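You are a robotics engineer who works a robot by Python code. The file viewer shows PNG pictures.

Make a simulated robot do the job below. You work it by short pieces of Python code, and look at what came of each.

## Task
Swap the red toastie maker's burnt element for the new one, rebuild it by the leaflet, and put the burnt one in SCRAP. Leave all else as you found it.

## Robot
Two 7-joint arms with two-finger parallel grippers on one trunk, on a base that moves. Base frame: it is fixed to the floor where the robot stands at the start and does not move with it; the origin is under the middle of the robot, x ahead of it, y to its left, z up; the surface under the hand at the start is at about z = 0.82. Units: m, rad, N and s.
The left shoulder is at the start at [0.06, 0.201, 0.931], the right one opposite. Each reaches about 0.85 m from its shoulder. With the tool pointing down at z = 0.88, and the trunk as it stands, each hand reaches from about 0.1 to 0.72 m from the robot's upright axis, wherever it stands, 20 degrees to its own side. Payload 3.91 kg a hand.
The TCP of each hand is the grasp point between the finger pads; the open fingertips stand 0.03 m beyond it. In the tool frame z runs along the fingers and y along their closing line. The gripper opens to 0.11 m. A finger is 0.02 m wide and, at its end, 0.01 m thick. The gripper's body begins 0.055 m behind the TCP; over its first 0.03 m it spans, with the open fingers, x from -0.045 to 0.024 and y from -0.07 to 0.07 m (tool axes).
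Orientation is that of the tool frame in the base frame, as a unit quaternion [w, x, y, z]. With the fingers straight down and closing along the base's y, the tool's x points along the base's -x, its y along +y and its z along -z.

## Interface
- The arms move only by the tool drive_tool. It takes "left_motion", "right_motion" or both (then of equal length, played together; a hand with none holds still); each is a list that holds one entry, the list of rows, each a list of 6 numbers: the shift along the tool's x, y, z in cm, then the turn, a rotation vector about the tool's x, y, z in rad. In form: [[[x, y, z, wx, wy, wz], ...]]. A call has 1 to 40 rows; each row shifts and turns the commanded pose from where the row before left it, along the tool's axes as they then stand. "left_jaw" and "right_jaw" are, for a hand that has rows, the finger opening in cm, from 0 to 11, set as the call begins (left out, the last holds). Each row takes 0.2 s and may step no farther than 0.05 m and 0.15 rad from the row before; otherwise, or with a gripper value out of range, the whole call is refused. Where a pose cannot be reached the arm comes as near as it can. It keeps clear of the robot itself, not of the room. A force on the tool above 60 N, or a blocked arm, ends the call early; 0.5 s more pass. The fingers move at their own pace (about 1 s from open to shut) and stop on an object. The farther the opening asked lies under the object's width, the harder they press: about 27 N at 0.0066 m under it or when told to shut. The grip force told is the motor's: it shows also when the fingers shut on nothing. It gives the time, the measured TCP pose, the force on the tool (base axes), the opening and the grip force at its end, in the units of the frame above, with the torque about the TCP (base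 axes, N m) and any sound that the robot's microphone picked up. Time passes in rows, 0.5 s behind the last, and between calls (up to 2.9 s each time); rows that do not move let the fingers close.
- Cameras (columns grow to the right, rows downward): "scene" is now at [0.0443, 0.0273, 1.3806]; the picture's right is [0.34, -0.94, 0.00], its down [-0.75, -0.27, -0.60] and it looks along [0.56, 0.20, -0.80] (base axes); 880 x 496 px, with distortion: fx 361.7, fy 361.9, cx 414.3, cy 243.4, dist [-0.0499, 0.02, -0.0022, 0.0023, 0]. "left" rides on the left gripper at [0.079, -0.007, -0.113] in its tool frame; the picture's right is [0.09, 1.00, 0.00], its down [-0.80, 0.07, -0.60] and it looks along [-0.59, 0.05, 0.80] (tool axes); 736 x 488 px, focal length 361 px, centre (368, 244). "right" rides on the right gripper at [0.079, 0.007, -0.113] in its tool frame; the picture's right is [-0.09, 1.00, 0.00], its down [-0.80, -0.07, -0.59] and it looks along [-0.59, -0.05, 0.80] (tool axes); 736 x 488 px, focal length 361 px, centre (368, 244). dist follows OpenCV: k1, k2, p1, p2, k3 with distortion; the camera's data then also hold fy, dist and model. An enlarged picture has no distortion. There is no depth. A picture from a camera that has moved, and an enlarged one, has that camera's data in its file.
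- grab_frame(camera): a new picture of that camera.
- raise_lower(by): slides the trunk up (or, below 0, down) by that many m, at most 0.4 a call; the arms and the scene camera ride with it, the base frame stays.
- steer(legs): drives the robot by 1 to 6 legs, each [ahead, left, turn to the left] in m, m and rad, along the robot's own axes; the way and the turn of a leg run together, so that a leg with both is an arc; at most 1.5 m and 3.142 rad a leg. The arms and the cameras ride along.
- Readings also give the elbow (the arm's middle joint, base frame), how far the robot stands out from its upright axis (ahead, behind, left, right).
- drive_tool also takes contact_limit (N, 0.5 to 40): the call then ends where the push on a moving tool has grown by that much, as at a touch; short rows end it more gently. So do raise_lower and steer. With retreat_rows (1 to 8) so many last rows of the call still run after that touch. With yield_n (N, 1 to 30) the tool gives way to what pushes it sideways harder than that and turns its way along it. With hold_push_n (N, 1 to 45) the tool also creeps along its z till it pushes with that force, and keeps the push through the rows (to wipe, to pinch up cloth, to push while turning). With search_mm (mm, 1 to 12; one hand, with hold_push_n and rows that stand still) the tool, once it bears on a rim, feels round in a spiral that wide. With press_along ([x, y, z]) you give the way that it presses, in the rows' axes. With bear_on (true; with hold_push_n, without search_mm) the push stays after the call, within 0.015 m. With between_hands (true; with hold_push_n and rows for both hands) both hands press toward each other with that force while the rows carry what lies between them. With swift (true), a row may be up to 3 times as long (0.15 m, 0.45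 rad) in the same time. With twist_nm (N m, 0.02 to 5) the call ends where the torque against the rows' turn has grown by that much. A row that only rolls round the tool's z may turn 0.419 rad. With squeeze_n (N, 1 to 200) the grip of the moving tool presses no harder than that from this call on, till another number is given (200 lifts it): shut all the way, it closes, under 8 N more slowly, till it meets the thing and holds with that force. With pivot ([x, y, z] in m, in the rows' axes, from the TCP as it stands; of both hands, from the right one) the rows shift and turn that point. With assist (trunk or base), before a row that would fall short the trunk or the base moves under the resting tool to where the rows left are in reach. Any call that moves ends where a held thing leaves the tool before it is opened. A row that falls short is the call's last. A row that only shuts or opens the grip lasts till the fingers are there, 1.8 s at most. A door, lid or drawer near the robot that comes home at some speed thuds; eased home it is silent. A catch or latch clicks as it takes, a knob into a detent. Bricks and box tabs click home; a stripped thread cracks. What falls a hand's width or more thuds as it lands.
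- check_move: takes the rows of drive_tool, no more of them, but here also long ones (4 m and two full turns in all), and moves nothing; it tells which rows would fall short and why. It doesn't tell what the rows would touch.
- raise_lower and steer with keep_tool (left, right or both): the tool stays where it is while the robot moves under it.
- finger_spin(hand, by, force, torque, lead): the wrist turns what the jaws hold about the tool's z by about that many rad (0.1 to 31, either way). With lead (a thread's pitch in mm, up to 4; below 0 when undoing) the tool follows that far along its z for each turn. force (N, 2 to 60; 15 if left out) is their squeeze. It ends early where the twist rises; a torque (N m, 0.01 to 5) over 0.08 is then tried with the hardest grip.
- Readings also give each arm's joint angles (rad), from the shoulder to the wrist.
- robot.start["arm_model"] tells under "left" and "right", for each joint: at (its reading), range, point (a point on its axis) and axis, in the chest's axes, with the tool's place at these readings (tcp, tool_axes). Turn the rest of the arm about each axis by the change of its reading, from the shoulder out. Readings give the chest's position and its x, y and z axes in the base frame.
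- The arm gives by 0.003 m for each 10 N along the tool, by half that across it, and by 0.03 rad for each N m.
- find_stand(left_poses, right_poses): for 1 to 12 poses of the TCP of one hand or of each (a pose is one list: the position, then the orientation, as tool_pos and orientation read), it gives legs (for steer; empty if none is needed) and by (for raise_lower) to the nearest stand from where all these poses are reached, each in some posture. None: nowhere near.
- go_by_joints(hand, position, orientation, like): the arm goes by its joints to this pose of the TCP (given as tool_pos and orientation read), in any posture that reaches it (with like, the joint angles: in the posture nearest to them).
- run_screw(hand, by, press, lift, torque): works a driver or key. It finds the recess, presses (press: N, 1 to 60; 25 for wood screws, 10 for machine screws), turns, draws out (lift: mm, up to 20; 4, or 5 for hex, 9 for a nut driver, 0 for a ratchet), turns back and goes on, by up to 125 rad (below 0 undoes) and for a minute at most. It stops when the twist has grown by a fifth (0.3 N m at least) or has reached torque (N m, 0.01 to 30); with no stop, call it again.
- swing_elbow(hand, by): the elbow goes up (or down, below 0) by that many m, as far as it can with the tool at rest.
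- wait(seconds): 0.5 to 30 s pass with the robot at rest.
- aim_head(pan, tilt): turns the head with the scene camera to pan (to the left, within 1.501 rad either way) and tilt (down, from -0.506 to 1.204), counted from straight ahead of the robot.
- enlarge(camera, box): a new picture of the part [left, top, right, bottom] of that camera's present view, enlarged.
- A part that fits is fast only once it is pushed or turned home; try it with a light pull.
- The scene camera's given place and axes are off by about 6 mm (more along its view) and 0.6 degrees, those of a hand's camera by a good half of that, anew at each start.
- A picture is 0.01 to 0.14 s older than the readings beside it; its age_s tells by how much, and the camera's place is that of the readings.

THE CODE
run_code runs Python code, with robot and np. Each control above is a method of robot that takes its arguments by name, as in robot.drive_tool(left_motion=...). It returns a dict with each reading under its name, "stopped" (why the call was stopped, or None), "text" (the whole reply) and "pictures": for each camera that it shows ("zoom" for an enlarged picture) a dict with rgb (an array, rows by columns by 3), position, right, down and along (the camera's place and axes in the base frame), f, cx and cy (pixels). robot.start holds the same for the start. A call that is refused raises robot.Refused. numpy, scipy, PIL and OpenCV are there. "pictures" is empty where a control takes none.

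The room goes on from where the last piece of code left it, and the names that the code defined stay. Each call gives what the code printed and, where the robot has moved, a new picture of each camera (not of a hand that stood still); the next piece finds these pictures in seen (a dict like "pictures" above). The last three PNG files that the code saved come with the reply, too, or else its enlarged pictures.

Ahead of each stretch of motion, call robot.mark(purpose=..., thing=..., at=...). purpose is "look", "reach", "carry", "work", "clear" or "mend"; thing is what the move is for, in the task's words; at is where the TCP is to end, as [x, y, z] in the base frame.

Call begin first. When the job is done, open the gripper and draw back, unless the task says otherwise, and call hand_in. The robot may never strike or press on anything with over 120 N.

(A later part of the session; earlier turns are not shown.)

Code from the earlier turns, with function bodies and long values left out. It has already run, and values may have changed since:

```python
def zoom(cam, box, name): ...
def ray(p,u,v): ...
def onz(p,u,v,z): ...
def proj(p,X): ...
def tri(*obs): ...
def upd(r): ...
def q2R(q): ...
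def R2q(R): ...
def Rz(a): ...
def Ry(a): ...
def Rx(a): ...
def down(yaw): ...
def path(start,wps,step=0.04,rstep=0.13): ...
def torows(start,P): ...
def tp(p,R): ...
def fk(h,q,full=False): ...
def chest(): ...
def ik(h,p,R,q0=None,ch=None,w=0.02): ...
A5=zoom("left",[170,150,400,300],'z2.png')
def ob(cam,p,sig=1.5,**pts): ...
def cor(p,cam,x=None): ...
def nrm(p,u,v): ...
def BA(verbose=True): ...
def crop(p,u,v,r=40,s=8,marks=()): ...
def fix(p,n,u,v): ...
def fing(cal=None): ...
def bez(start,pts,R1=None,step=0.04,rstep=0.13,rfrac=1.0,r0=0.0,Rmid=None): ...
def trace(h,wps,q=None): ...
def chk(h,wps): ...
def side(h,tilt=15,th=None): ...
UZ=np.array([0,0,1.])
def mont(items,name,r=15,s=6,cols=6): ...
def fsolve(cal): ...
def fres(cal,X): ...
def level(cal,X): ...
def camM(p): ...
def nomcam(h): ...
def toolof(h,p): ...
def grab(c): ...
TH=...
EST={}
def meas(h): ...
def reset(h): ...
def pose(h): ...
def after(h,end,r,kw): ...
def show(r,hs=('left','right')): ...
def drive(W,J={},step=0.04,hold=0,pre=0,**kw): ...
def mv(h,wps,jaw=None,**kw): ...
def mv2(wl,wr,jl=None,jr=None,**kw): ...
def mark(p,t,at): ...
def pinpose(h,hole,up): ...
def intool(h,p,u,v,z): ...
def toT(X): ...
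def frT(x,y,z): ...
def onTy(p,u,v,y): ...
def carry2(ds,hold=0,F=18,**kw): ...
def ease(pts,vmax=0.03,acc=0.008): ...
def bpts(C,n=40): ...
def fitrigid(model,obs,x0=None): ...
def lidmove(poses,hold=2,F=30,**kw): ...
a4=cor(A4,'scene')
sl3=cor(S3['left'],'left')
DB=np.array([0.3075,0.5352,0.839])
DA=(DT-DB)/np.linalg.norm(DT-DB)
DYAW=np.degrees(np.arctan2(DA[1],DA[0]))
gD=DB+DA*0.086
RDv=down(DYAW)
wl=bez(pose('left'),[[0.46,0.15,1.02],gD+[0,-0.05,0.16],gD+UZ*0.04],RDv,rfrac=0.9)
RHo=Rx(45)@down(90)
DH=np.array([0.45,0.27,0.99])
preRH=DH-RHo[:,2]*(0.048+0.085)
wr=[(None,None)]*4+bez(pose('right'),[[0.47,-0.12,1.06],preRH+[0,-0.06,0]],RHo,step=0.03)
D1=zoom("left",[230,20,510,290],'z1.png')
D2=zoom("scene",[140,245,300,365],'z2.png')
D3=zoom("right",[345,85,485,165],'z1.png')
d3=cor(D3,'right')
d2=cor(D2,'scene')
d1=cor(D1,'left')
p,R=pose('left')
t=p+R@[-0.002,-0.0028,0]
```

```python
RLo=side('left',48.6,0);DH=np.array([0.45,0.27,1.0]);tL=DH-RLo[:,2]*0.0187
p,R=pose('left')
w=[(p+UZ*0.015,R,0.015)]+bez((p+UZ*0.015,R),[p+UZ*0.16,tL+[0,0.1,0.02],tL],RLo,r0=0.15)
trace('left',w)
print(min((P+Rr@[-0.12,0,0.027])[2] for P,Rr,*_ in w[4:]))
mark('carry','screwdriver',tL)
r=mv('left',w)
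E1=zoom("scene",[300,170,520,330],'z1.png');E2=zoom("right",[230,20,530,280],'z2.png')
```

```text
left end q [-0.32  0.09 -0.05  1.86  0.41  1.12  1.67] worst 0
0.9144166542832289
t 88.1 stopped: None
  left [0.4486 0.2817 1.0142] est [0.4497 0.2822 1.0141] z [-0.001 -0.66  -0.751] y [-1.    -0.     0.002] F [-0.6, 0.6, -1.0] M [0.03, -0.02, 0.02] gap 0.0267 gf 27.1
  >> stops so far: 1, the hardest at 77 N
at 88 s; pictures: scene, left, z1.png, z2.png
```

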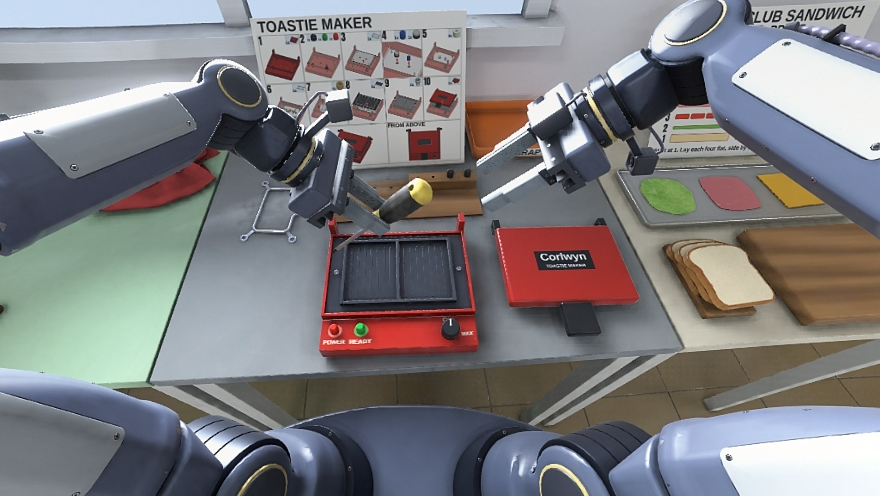

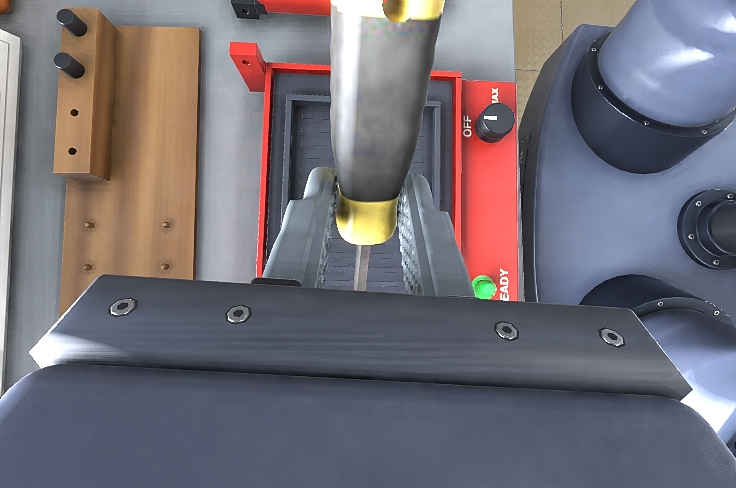

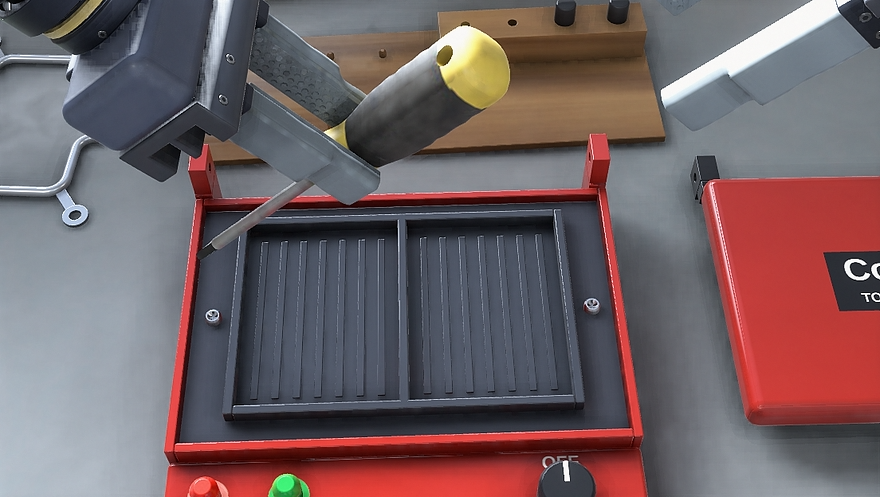

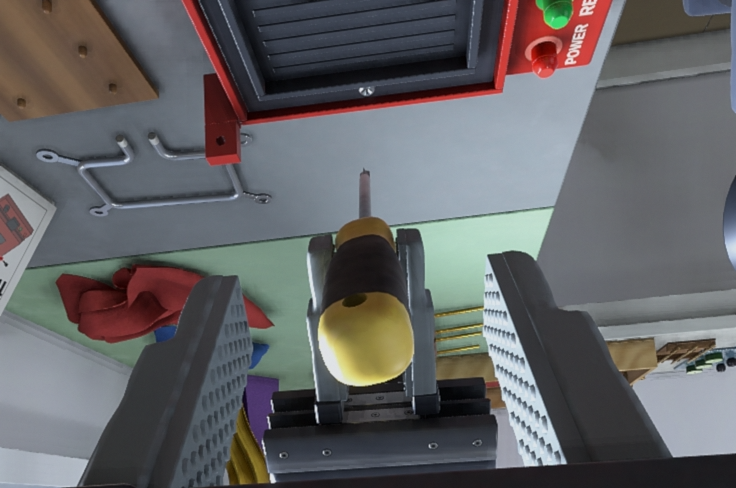

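```python
e1,e2=cor(E1,'scene'),cor(E2,'right')
tp_,e=tri((e1,198,259),(e2,364,169));print(tp_,e)
bt,e=tri((e1,475,68),(e2,366,338));print(bt,e)
ax=(tp_-bt)/np.linalg.norm(tp_-bt);print(ax,np.linalg.norm(tp_-bt))
P,R=pose('left');axm=R@[-np.cos(np.radians(3.6)),0,np.sin(np.radians(3.6))];m0=P+R@[0,0,0.0187];print('model',axm,m0+axm*0.119,m0-axm*0.075)
Pr,Rr=toolof('right',E2);print(Pr,pose('right')[0])
```

```text
[0.4486 0.3537 0.9124] [0.0002, 0.0002]
[0.4492 0.216  1.0493] [0.0002, 0.0002]
[-0.0029  0.7093 -0.7049] 0.19419153227662872
model [-0.0003  0.7074 -0.7069] [0.4497 0.354  0.9159] [0.4497 0.2168 1.053 ]
[0.4465 0.1179 1.083 ] [0.4482 0.1169 1.0833]
at 88 s; pictures: none, as the robot has not moved
```

```python
base=0.6*(bt+np.array([0.0012,-0.0007,0.0002]))+0.4*(m0-axm*0.075)   # s=0.012
tR=base+RHo[:,2]*0.024
w=bez(pose('right'),[tR-RHo[:,2]*0.12,tR-RHo[:,2]*0.07],RHo,step=0.03)+[(tR,RHo,0.024)]
mark('reach','screwdriver',tR)
r=mv('right',w)
E3=zoom("scene",[320,150,480,270],'z1.png');E4=zoom("right",[230,20,530,280],'z2.png')
```

```text
t 90.4 stopped: None
  right [0.45   0.232  1.0354] est [0.4501 0.2326 1.0344] z [-0.003  0.708 -0.706] y [-1.    -0.003  0.001] F [-0.1, -0.1, -1.3] M [0.02, -0.01, -0.02] gap 0.0538 gf 0.0
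  >> stops so far: 1, the hardest at 77 N
at 90 s; pictures: scene, right, z1.png, z2.png
```

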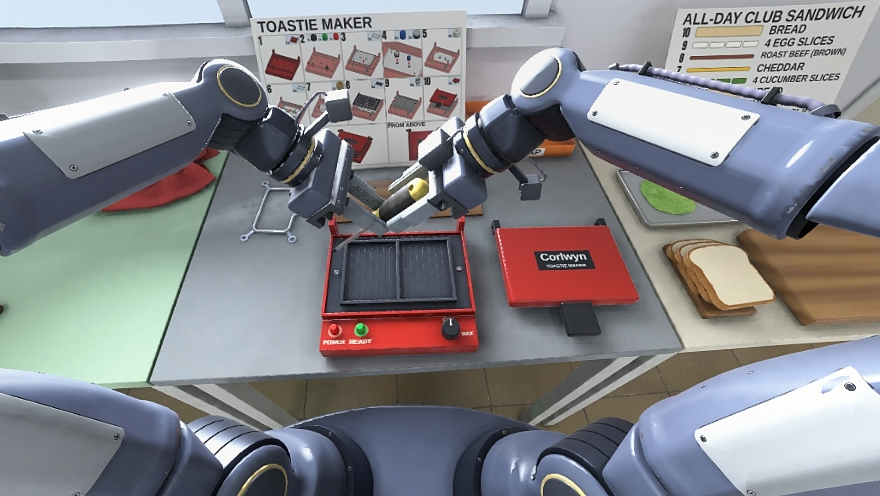

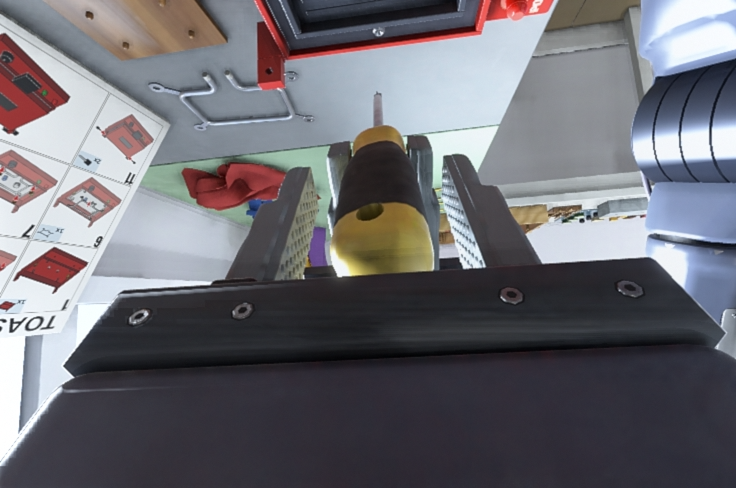

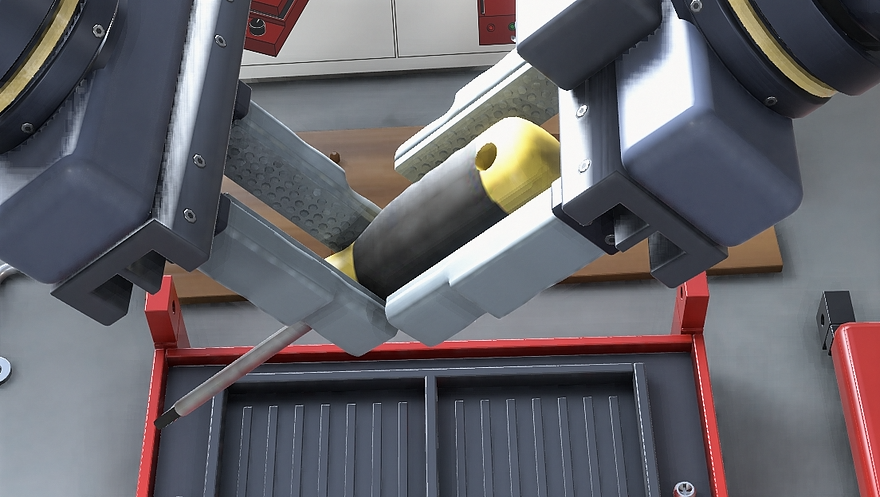

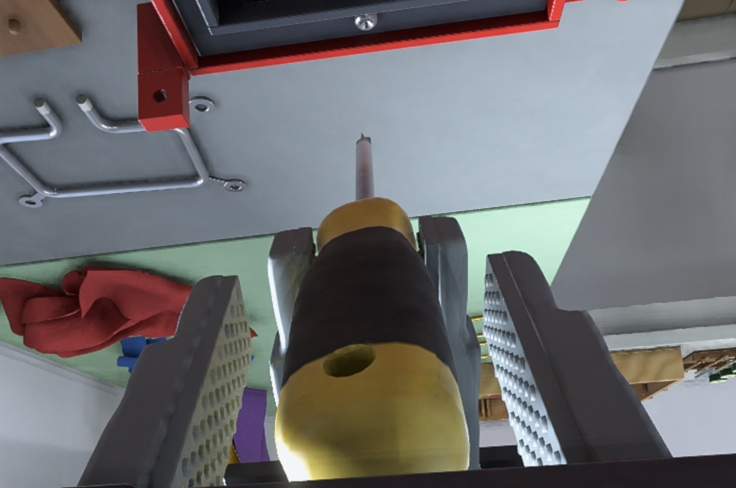

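```python
e3,e4=cor(E3,'scene'),cor(E4,'right');Pr,Rr=toolof('right',E4)
X,e=tri((e3,155,426),(e4,362,133));print(Rr.T@(X-Pr),e)
def onplane_tool(h,p,u,v,zt):
    P,R=toolof(h,p);o,d=ray(cor(p,h),u,v);o=R.T@(o-P);d=R.T@d;return o+d*(zt-o[2])/d[2]
print(onplane_tool('right',E4,362,133,0.170))
print('butt centre y',onplane_tool('right',E4,372,432,-0.024),'hole',Rr.T@(tri((e3,486,157),(e4,350,360))[0]-Pr))
print('finger corner in scene',proj(e3,Pr+Rr@[-0.0099,-0.0279,0.0289]),proj(e3,Pr+Rr@[-0.0099,0.0279,0.0289]),proj(e3,Pr+Rr@[0.0099,-0.0279,0.0289]))
DLh=zoom("left",[230,0,530,260],'z1.png')
```

```text
[0.0012 0.0005 0.1729] [0.0008, 0.0008]
[0.0025 0.0011 0.17  ]
butt centre y [ 0.0042  0.0009 -0.024 ] hole [ 0.001  -0.0075 -0.0052]
finger corner in scene [392.7329 168.824 ] [384.8442 298.2779] [436.2261 198.5706]
at 90 s; pictures: z1.png
```

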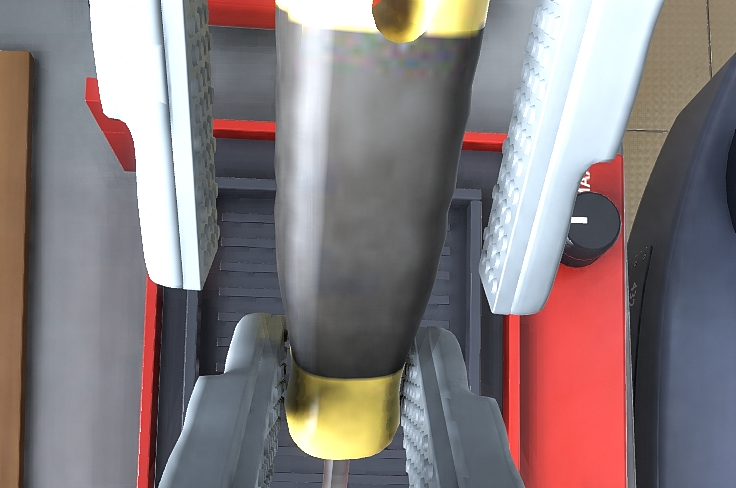

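```python
p,R=pose('right');t=p+R@[0.0015,0.0008,0]
r=mv('right',[(t,R)],jaw=0,hold=4)
HAND={h:pose(h) for h in EST}
p,R=pose('left')
SBL=np.array([0.44,0.56,0.97]);RSB=Rx(-20)@down(-90+TH)
mark('clear','screwdriver',SBL)
w=[(p-R[:,2]*0.05,R,0.025)]+bez((p-R[:,2]*0.05,R),[p-R[:,2]*0.12,[0.44,0.55,1.06],SBL],RSB,Rmid=[Rx(-30)@down(0)],r0=0.1)
trace('left',w)
r=mv('left',w,jaw=4.6,pre=3)
E5=zoom("scene",[320,150,480,270],'z1.png');E6=zoom("right",[230,20,530,280],'z2.png')
```

```text
t 91.5 stopped: None
  right [0.4497 0.2296 1.0334] est [0.4494 0.2311 1.0334] z [-0.006  0.708 -0.706] y [-1.    -0.003  0.005] F [1.1, 0.5, 0.0] M [0.03, -0.02, 0.0] gap 0.0331 gf 27.0
  >> left_mean force: [-0.11, -0.11, -0.52]
  >> right_mean force: [-0.17, -0.06, -0.22]
  >> stops so far: 1, the hardest at 77 N
left end q [ 0.05  0.04 -0.33  1.69  0.01  1.41 -1.91] worst 0
t 99.6 stopped: None
  left [0.4402 0.5602 0.9699] est [0.44 0.56 0.97] z [ 0.001 -0.343 -0.939] y [ 0.999  0.041 -0.014] F [0.1, 0.2, 0.4] M [-0.01, 0.0, 0.02] gap 0.0459 gf 0.2
  >> stops so far: 1, the hardest at 77 N
at 100 s; pictures: scene, right, left, z1.png, z2.png
```

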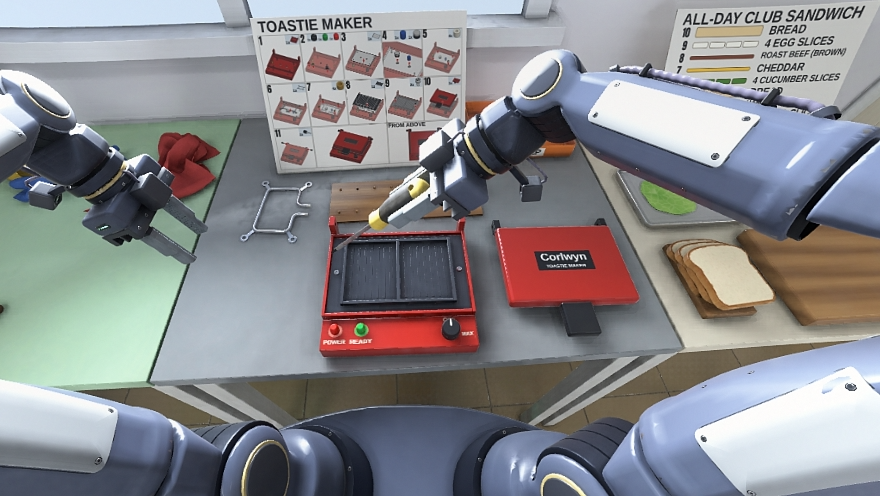

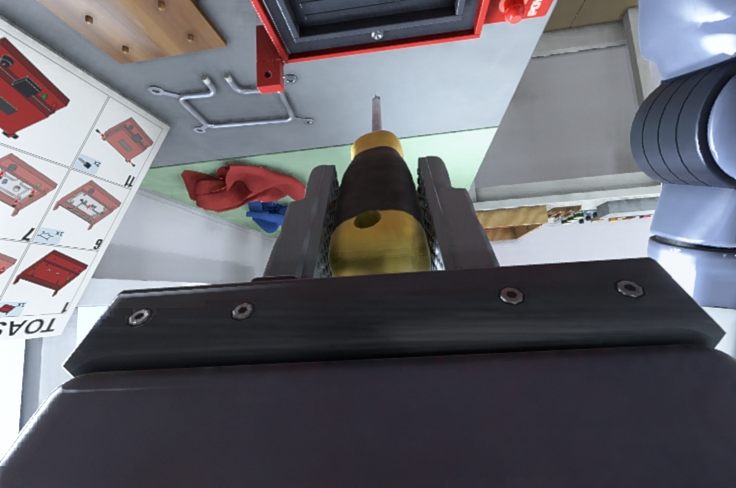

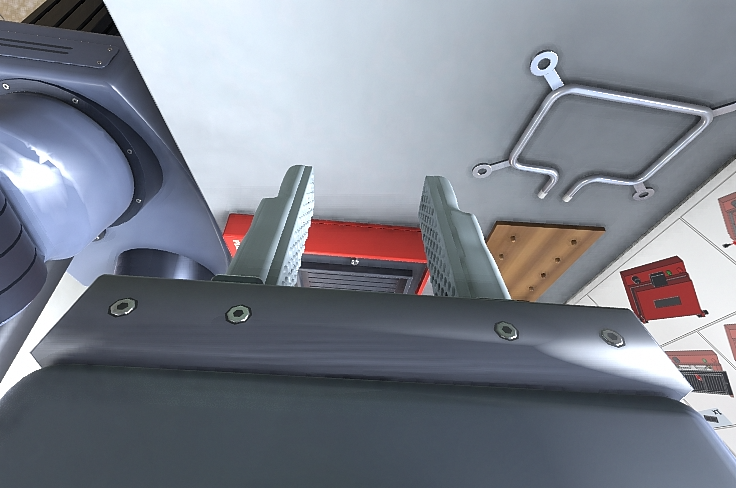

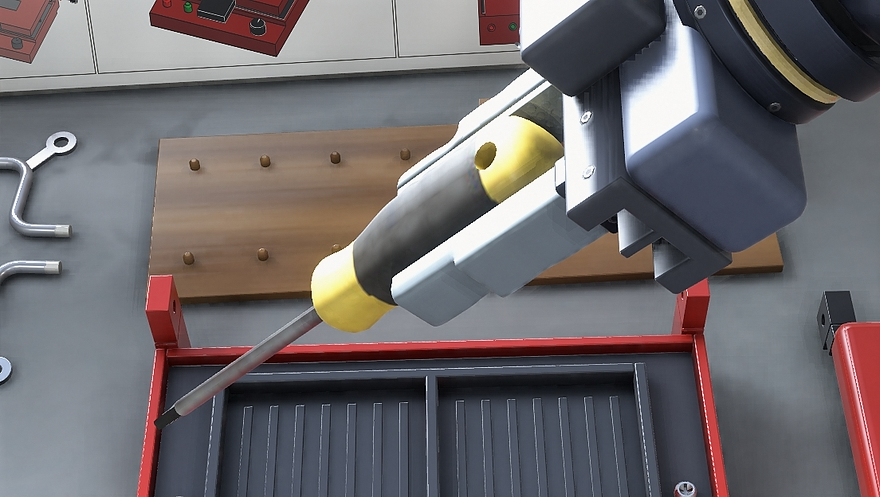

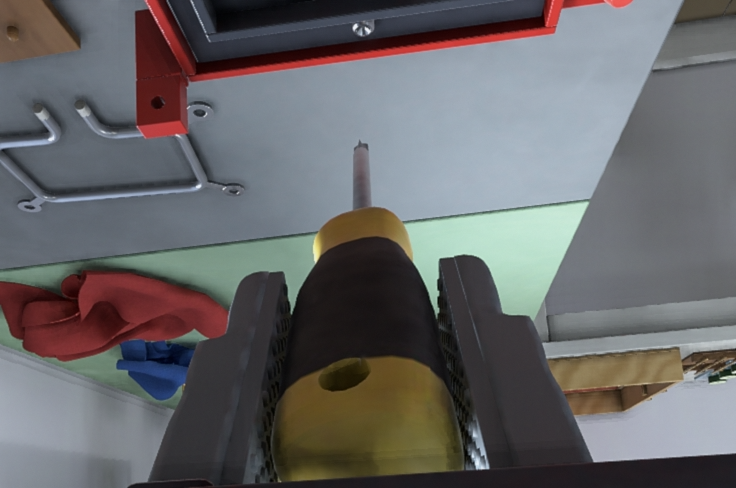

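```python
TIP=onplane_tool('right',E6,360,140,0.172);print(TIP)
RS=down(90);scL=frT(-0.0905,0.1022,0.864);scR=frT(-0.0905,-0.1025,0.864)
def tippath(tp1,R1,ctrl=(),step=0.03):
    p,R=pose('right');w=bez((p+R@TIP,R),list(ctrl)+[tp1],R1,step=step,rstep=0.12)
    return [(a-b@TIP,b,0.05) for a,b,_ in w]
w=tippath(scL+UZ*0.009,RS,[scL+UZ*0.05]);trace('right',w)
mark('reach','left plate screw',w[-1][0])
r=mv('right',w)
F1=zoom("scene",[310,235,370,285],'z1.png');F2=zoom("right",[330,60,430,130],'z2.png');F3=zoom("left",[310,225,400,285],'z3.png')
```

```text
[-0.0005  0.      0.172 ]
right end q [-0.94  0.7   0.    1.11 -0.2   1.62 -0.61] worst 0
t 101.5 stopped: None
  right [0.4447 0.3544 1.0437] est [0.4454 0.3534 1.0447] z [ 0.003 -0.001 -1.   ] y [-1.    -0.    -0.003] F [-0.2, -0.6, -0.4] M [0.02, 0.04, -0.03] gap 0.0331 gf 26.7
  >> stops so far: 1, the hardest at 77 N
at 101 s; pictures: scene, right, z1.png, z2.png, z3.png
```

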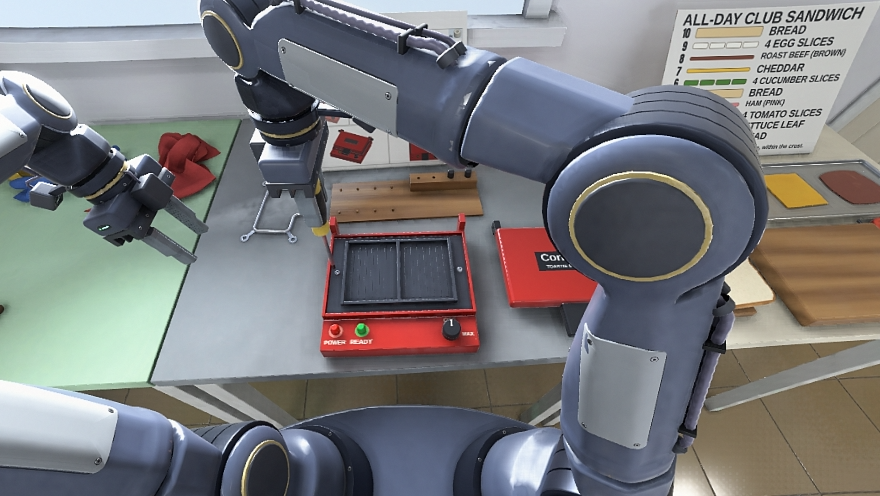

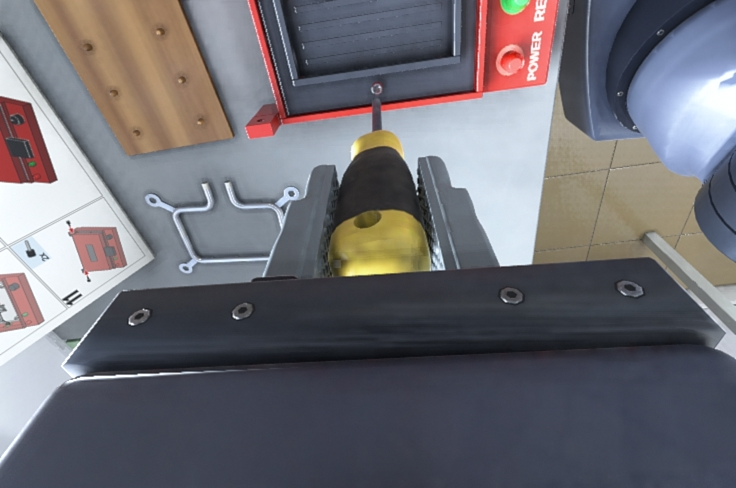

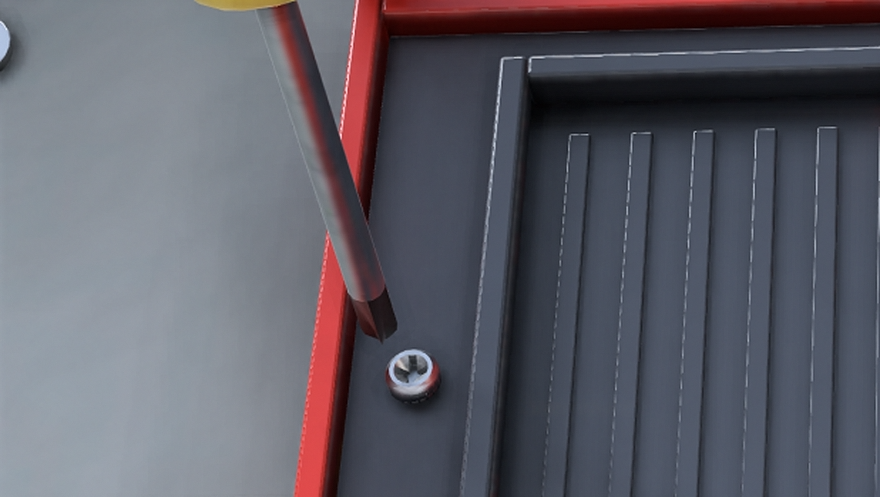

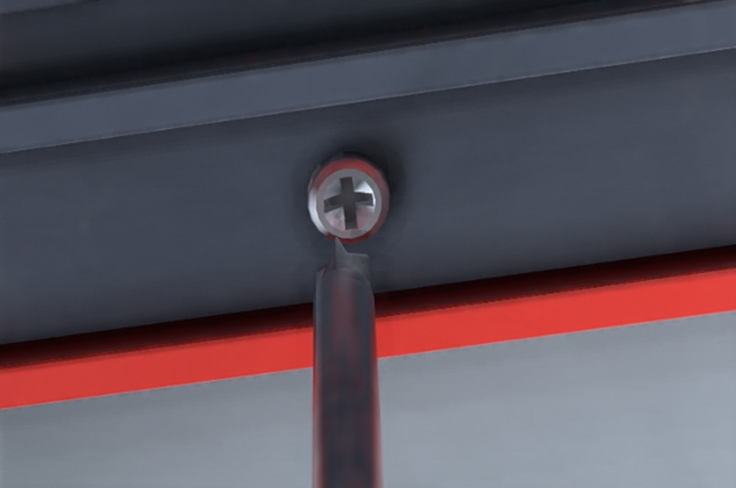

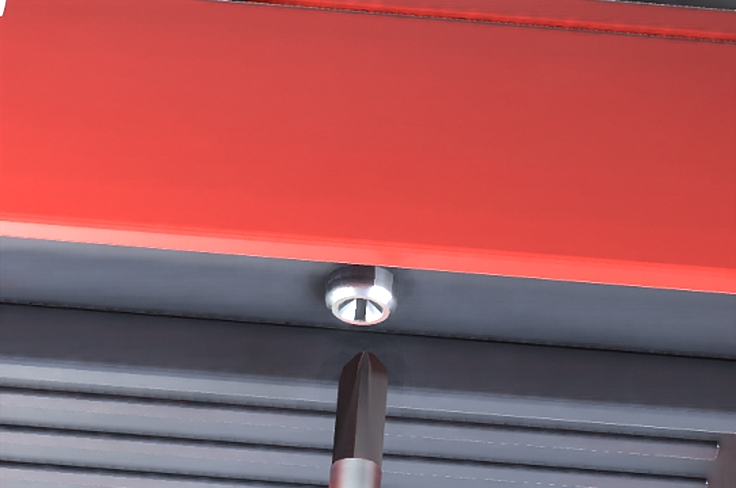

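```python
f1,f2,f3=cor(F1,'scene'),cor(F2,'right'),cor(F3,'left')
tp_,e=tri((f1,383,341),(f2,339,239),(f3,365,351));print(tp_,e)
sc,e=tri((f1,410,368),(f2,349,203),(f3,361,310));print(sc,e,toT(sc))
d=sc-tp_;print(d,'head dia',np.linalg.norm(onz(f2,308,198,.863)-onz(f2,389,198,.863)))
```

```text
[0.4462 0.3565 0.8714] [0.001, 0.0011, 0.0013]
[0.4453 0.3539 0.8643] [0.0004, 0.0011, 0.0015] [-0.0907  0.1024  0.8643]
[-0.0009 -0.0026 -0.0071] head dia 0.008917020909569522
at 101 s; pictures: none, as the robot has not moved
```

```python
p,R=pose('right');t=p+[-0.0009,-0.0026,-0.002]
r=mv('right',[(t,R)])
mark('work','left plate screw',t)
z0=meas('right')[0][2]
r=upd(robot.run_screw(hand='right',by=-25,press=10));reset('right');show(r,('right',));print(r['right_joint angles'])
F1=zoom("scene",[310,235,370,285],'z1.png');F3=zoom("left",[310,225,400,285],'z3.png')
```

```text
t 102.0 stopped: None
  right [0.4433 0.352  1.0417] est [0.4443 0.351  1.0426] z [ 0.002  0.004 -1.   ] y [-1.    -0.004 -0.002] F [-0.6, -0.3, -0.8] M [0.0, 0.01, 0.01] gap 0.0331 gf 26.5
  >> stops so far: 1, the hardest at 77 N
Traceback (most recent call last):
  File "code68", line 6, in <module>
    r=upd(robot.run_screw(hand='right',by=-25,press=10));reset('right');show(r,('right',));print(r['right_joint angles'])
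          ~~~~~~~~~~~~~~~^^^^^^^^^^^^^^^^^^^^^^^^^^^^^^
Refused: null is not a number from 0 to 20
at 102 s; pictures: scene
```

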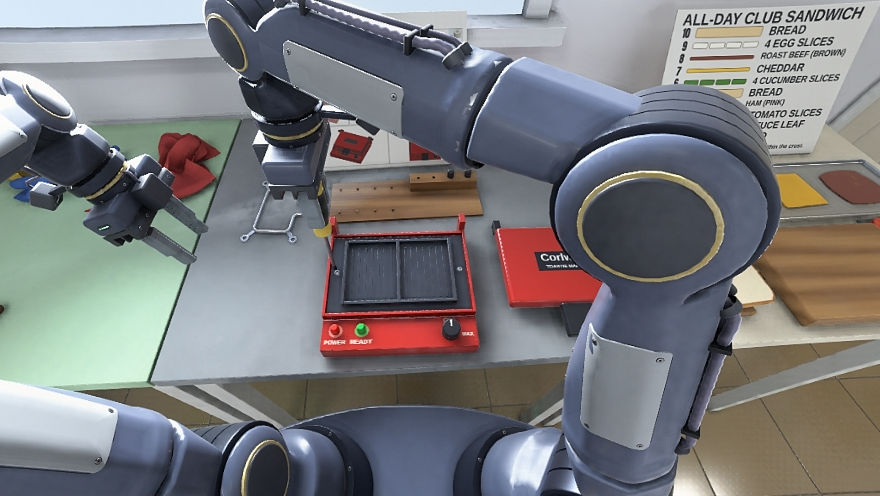

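```python
try:
    r=robot.run_screw(hand='right',by=-25,press=10,lift=4)
except robot.Refused as ex:
    print('refused',ex);r=robot.run_screw(hand='right',by=-25,press=10,lift=4,torque=1.5)
upd(r);reset('right');show(r,('right',));print(r['right_joint angles'])
F1b=zoom("scene",[310,235,370,285],'z1.png');F3b=zoom("left",[310,225,400,285],'z3.png')
```

```text
t 157.4 stopped: None
  right [0.4446 0.3522 1.0407] est [0.4446 0.3522 1.0407] z [ 0.01   0.002 -1.   ] y [ 0.317 -0.948  0.002] F [0.2, -0.1, -0.5] M [-0.01, 0.0, 0.02] gap 0.0331 gf 26.9
  >> stops so far: 1, the hardest at 77 N
  >> turned: -16.371
[-0.627, 0.747, 0.604, 1.15, -0.546, 1.676, -2.274]
at 157 s; pictures: scene, right, z1.png, z3.png
```

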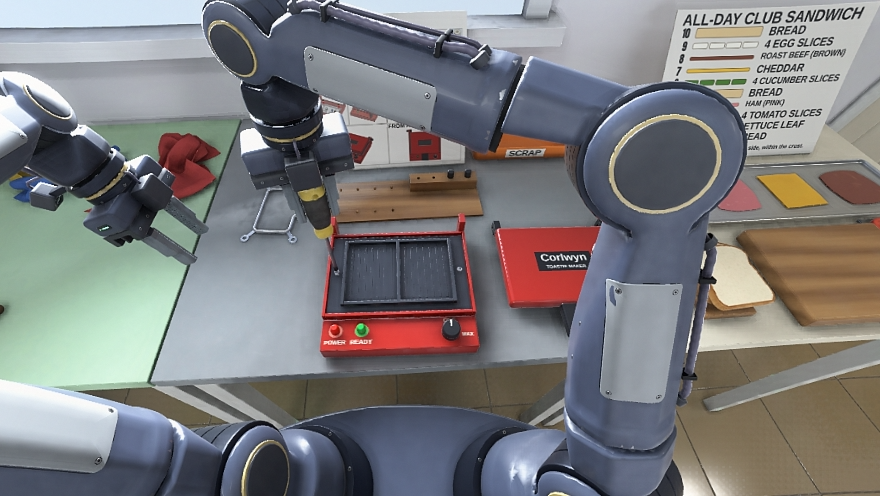

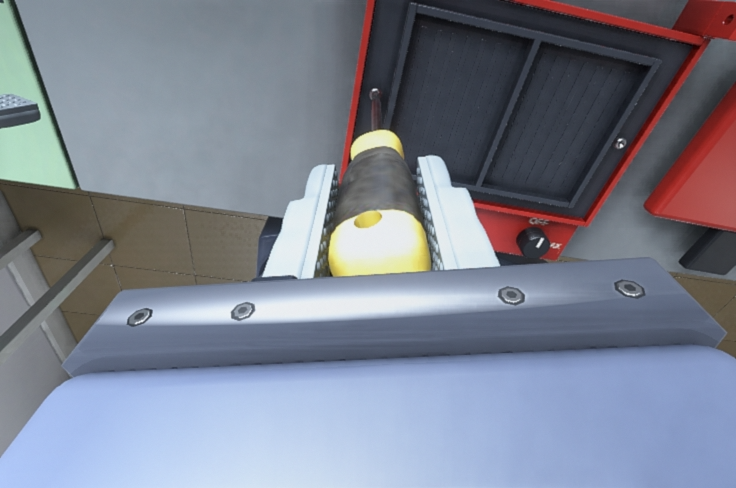

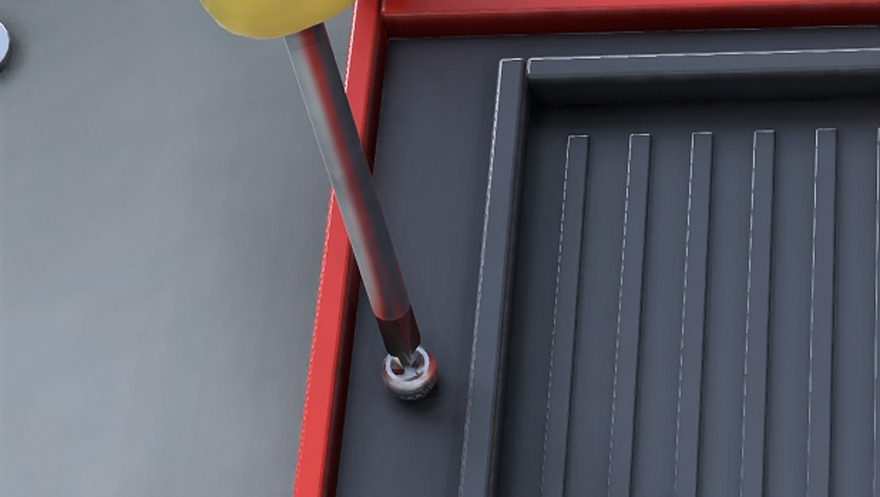

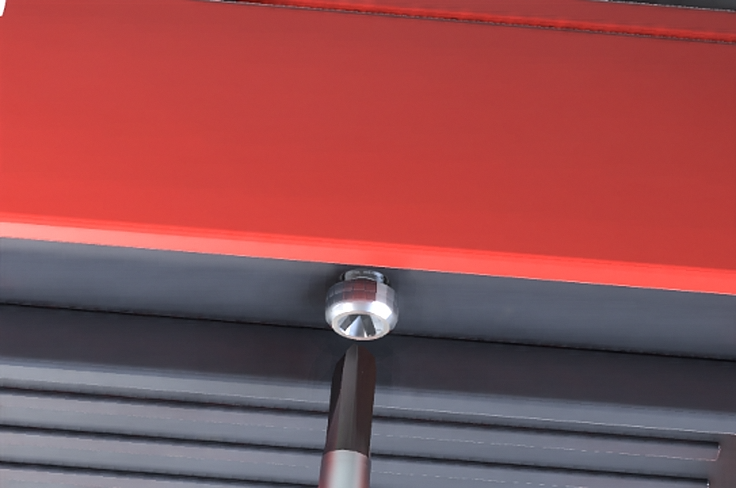

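```python
r=upd(robot.run_screw(hand='right',by=-25,press=10,lift=4));reset('right');show(r,('right',));print(r['right_joint angles'])
F1c=zoom("scene",[310,235,370,285],'z1.png');F3c=zoom("left",[310,225,400,285],'z3.png')
```

```text
t 204.4 stopped: None
  right [0.4427 0.3526 1.042 ] est [0.4427 0.3526 1.042 ] z [ 0.021 -0.002 -1.   ] y [ 0.054 -0.999  0.003] F [-0.1, -0.6, -1.3] M [-0.02, -0.01, -0.01] gap 0.0329 gf 27.0
  >> stops so far: 1, the hardest at 77 N
  >> turned: -19.024
[-0.625, 0.747, 0.621, 1.155, -0.562, 1.679, -1.995]
at 204 s; pictures: scene, right, z1.png, z3.png
```

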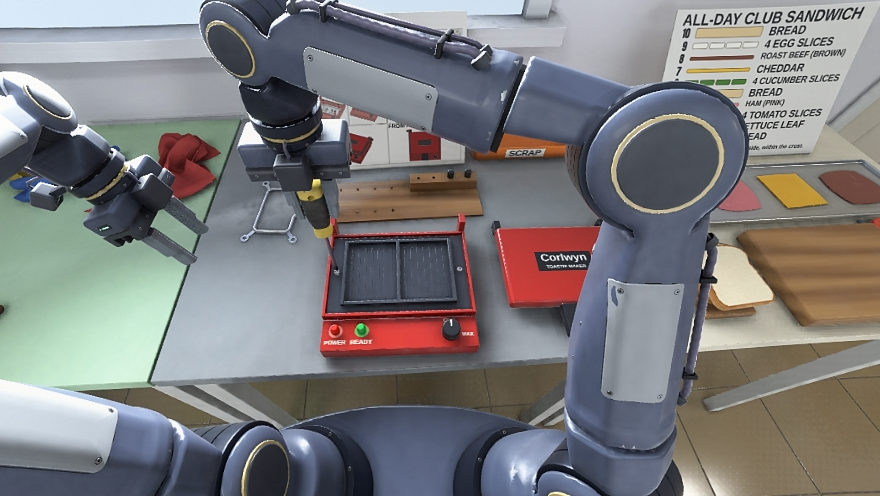

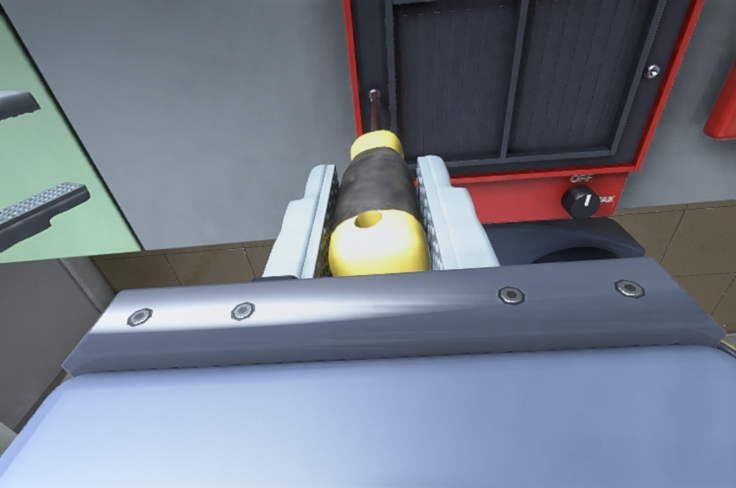

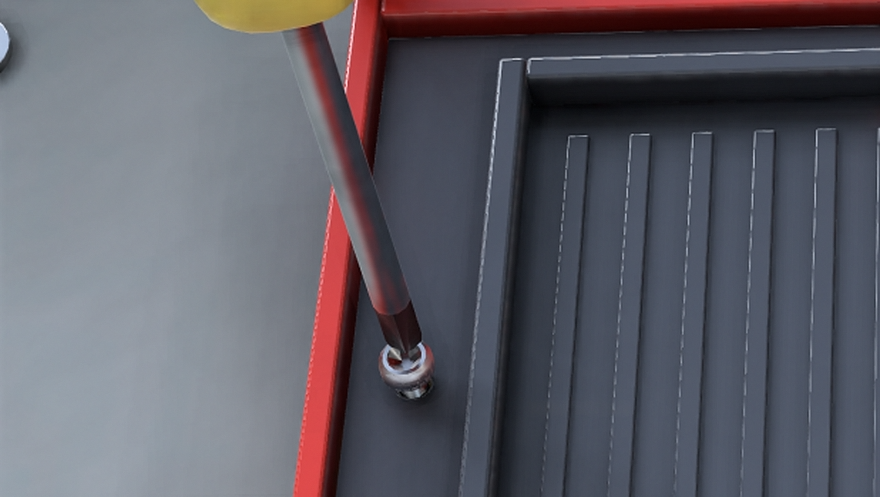

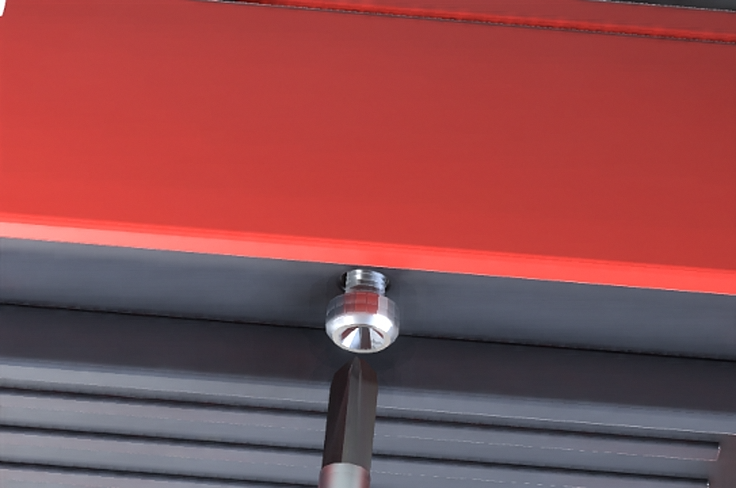

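```python
f1,f3=cor(F1c,'scene'),cor(F3c,'left');SCL_up,e=tri((f1,405,358),(f3,362,338));print(SCL_up,e,tri((cor(F1,'scene'),410,368),(cor(F3,'left'),361,310)))
TIP=np.array([-0.0005,0,0.172]);scR=frT(-0.0906,-0.1024,0.8643)
p,R=pose('right');t0=p+R@TIP
w=tippath(scR+UZ*0.007,down(75),[t0+UZ*0.045,scR+UZ*0.05]);trace('right',w)
mark('reach','right plate screw',w[-1][0])
r=mv('right',w)
F1=zoom("scene",[430,235,490,285],'z1.png');F2=zoom("right",[330,60,430,130],'z2.png')
```

```text
[0.4462 0.3541 0.8676] [0.001, 0.001] (array([0.446 , 0.3539, 0.864 ]), [0.0009, 0.0009])
right end q [-0.44  0.26  0.24  1.56 -0.33  1.56 -0.59] worst 0
t 208.1 stopped: None
  right [0.4537 0.1479 1.0423] est [0.4535 0.1484 1.0428] z [-0.003  0.003 -1.   ] y [-0.966  0.259  0.003] F [-0.8, -0.2, -0.4] M [-0.02, -0.01, -0.02] gap 0.0329 gf 26.9
  >> stops so far: 1, the hardest at 77 N
at 208 s; pictures: scene, right, z1.png, z2.png
```

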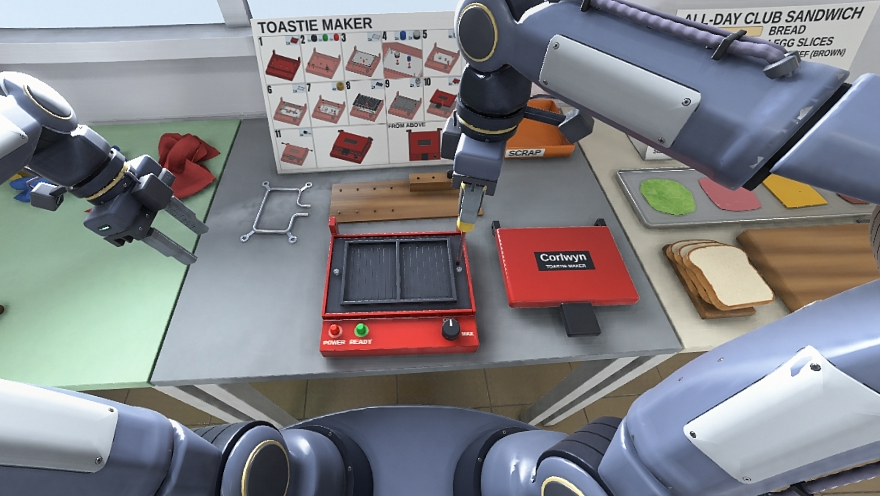

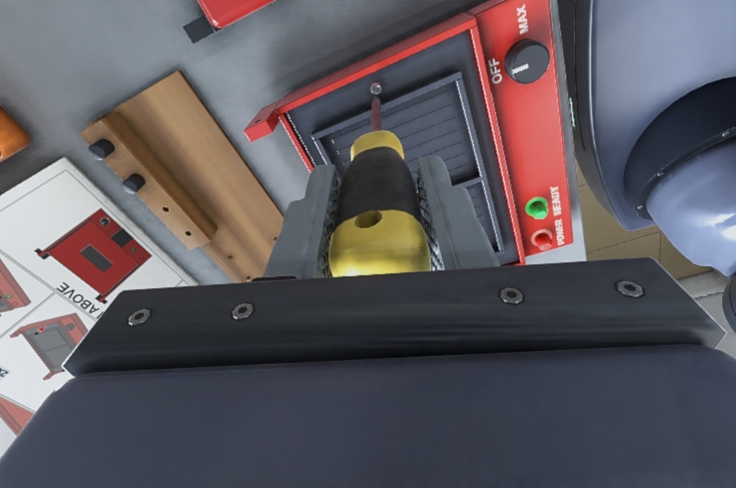

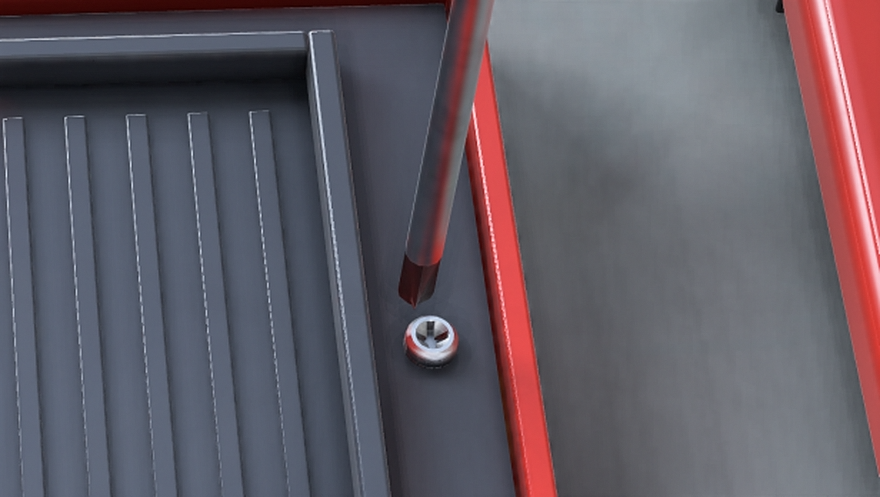

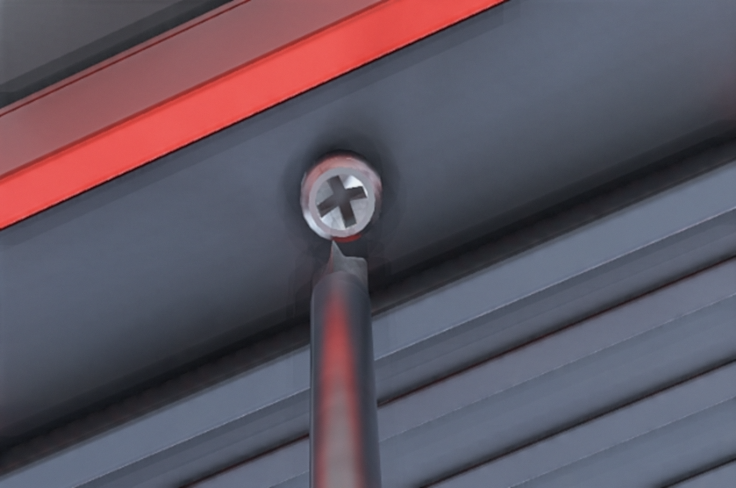

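```python
f1,f2=cor(F1,'scene'),cor(F2,'right')
tp_,e=tri((f1,416,307),(f2,335,242));print(tp_,e)
sc,e=tri((f1,431,334),(f2,342,201));print(sc,e,toT(sc))
d=sc-tp_;print(d);SCR0=F1
assert np.linalg.norm(d[:2])<0.005 and -0.012<d[2]<-0.003
p,R=pose('right');t=p+d+UZ*0.0045
r=mv('right',[(t,R)])
mark('work','right plate screw',t)
r=upd(robot.run_screw(hand='right',by=-35,press=10,lift=4));reset('right');show(r,('right',));print(r['right_joint angles'])
F1b=zoom("scene",[430,235,490,285],'z1.png');F2b=zoom("right",[330,60,430,130],'z2.png')
```

```text
[0.4543 0.1506 0.8696] [0.0014, 0.0014]
[0.4524 0.1479 0.8645] [0.0011, 0.0011] [-0.0916 -0.1038  0.8645]
[-0.0019 -0.0027 -0.0051]
t 208.6 stopped: None
  right [0.4523 0.1461 1.0422] est [0.4518 0.1458 1.0422] z [-0.001  0.003 -1.   ] y [-0.966  0.259  0.001] F [-0.7, 0.4, -1.7] M [0.03, 0.01, 0.0] gap 0.0329 gf 26.5
  >> stops so far: 1, the hardest at 77 N
t 268.7 stopped: None
  right [0.4533 0.1457 1.0404] est [0.4533 0.1457 1.0404] z [ 0.013  0.006 -1.   ] y [ 0.054 -0.999 -0.005] F [0.9, 0.1, -1.1] M [-0.01, 0.0, 0.0] gap 0.0329 gf 27.0
  >> stops so far: 1, the hardest at 77 N
  >> turned: -8.43
[-0.192, 0.264, 0.538, 1.587, -0.398, 1.557, -2.421]
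at 269 s; pictures: scene, right, z1.png, z2.png
```

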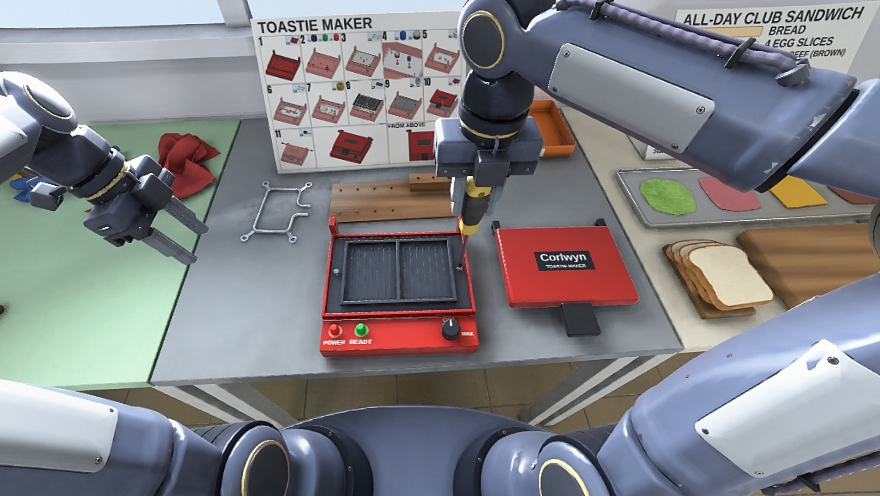

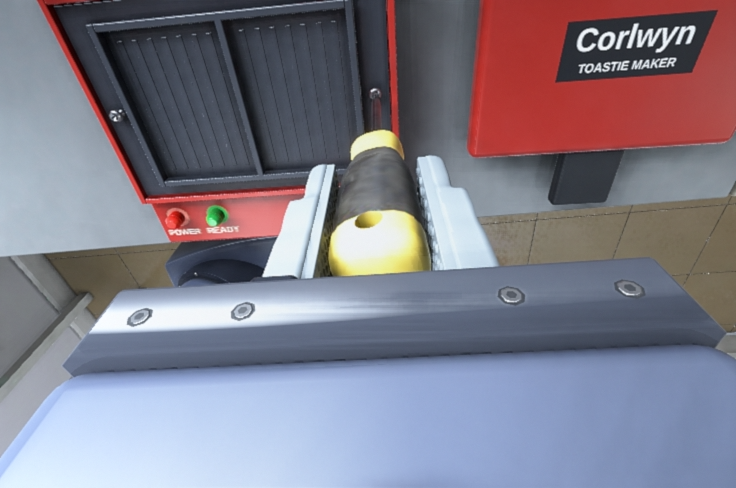

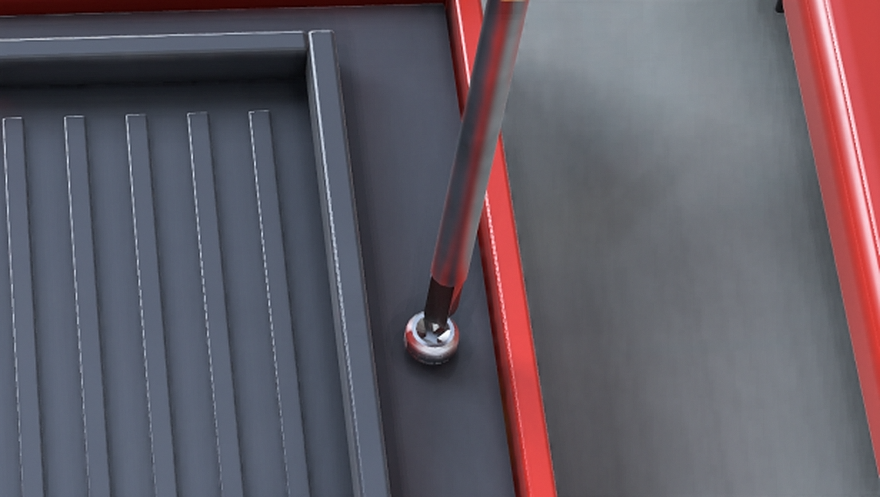

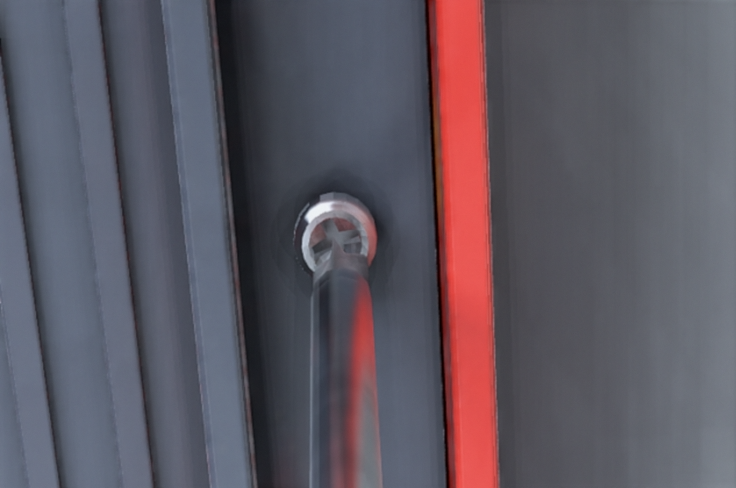

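```python
r=upd(robot.run_screw(hand='right',by=-26,press=10,lift=4));reset('right');show(r,('right',));print(r['right_joint angles'])
F1c=zoom("scene",[430,235,490,285],'z1.png');F2c=zoom("right",[330,60,430,130],'z2.png')
```

```text
t 314.9 stopped: None
  right [0.4532 0.1467 1.0409] est [0.4532 0.1467 1.0409] z [ 0.016 -0.004 -1.   ] y [-0.216 -0.976  0.   ] F [-0.2, 0.1, -0.7] M [0.0, 0.01, -0.01] gap 0.0329 gf 27.2
  >> stops so far: 1, the hardest at 77 N
  >> turned: -19.042
[-0.22, 0.265, 0.51, 1.578, -0.4, 1.566, -2.149]
at 315 s; pictures: scene, right, z1.png, z2.png
```

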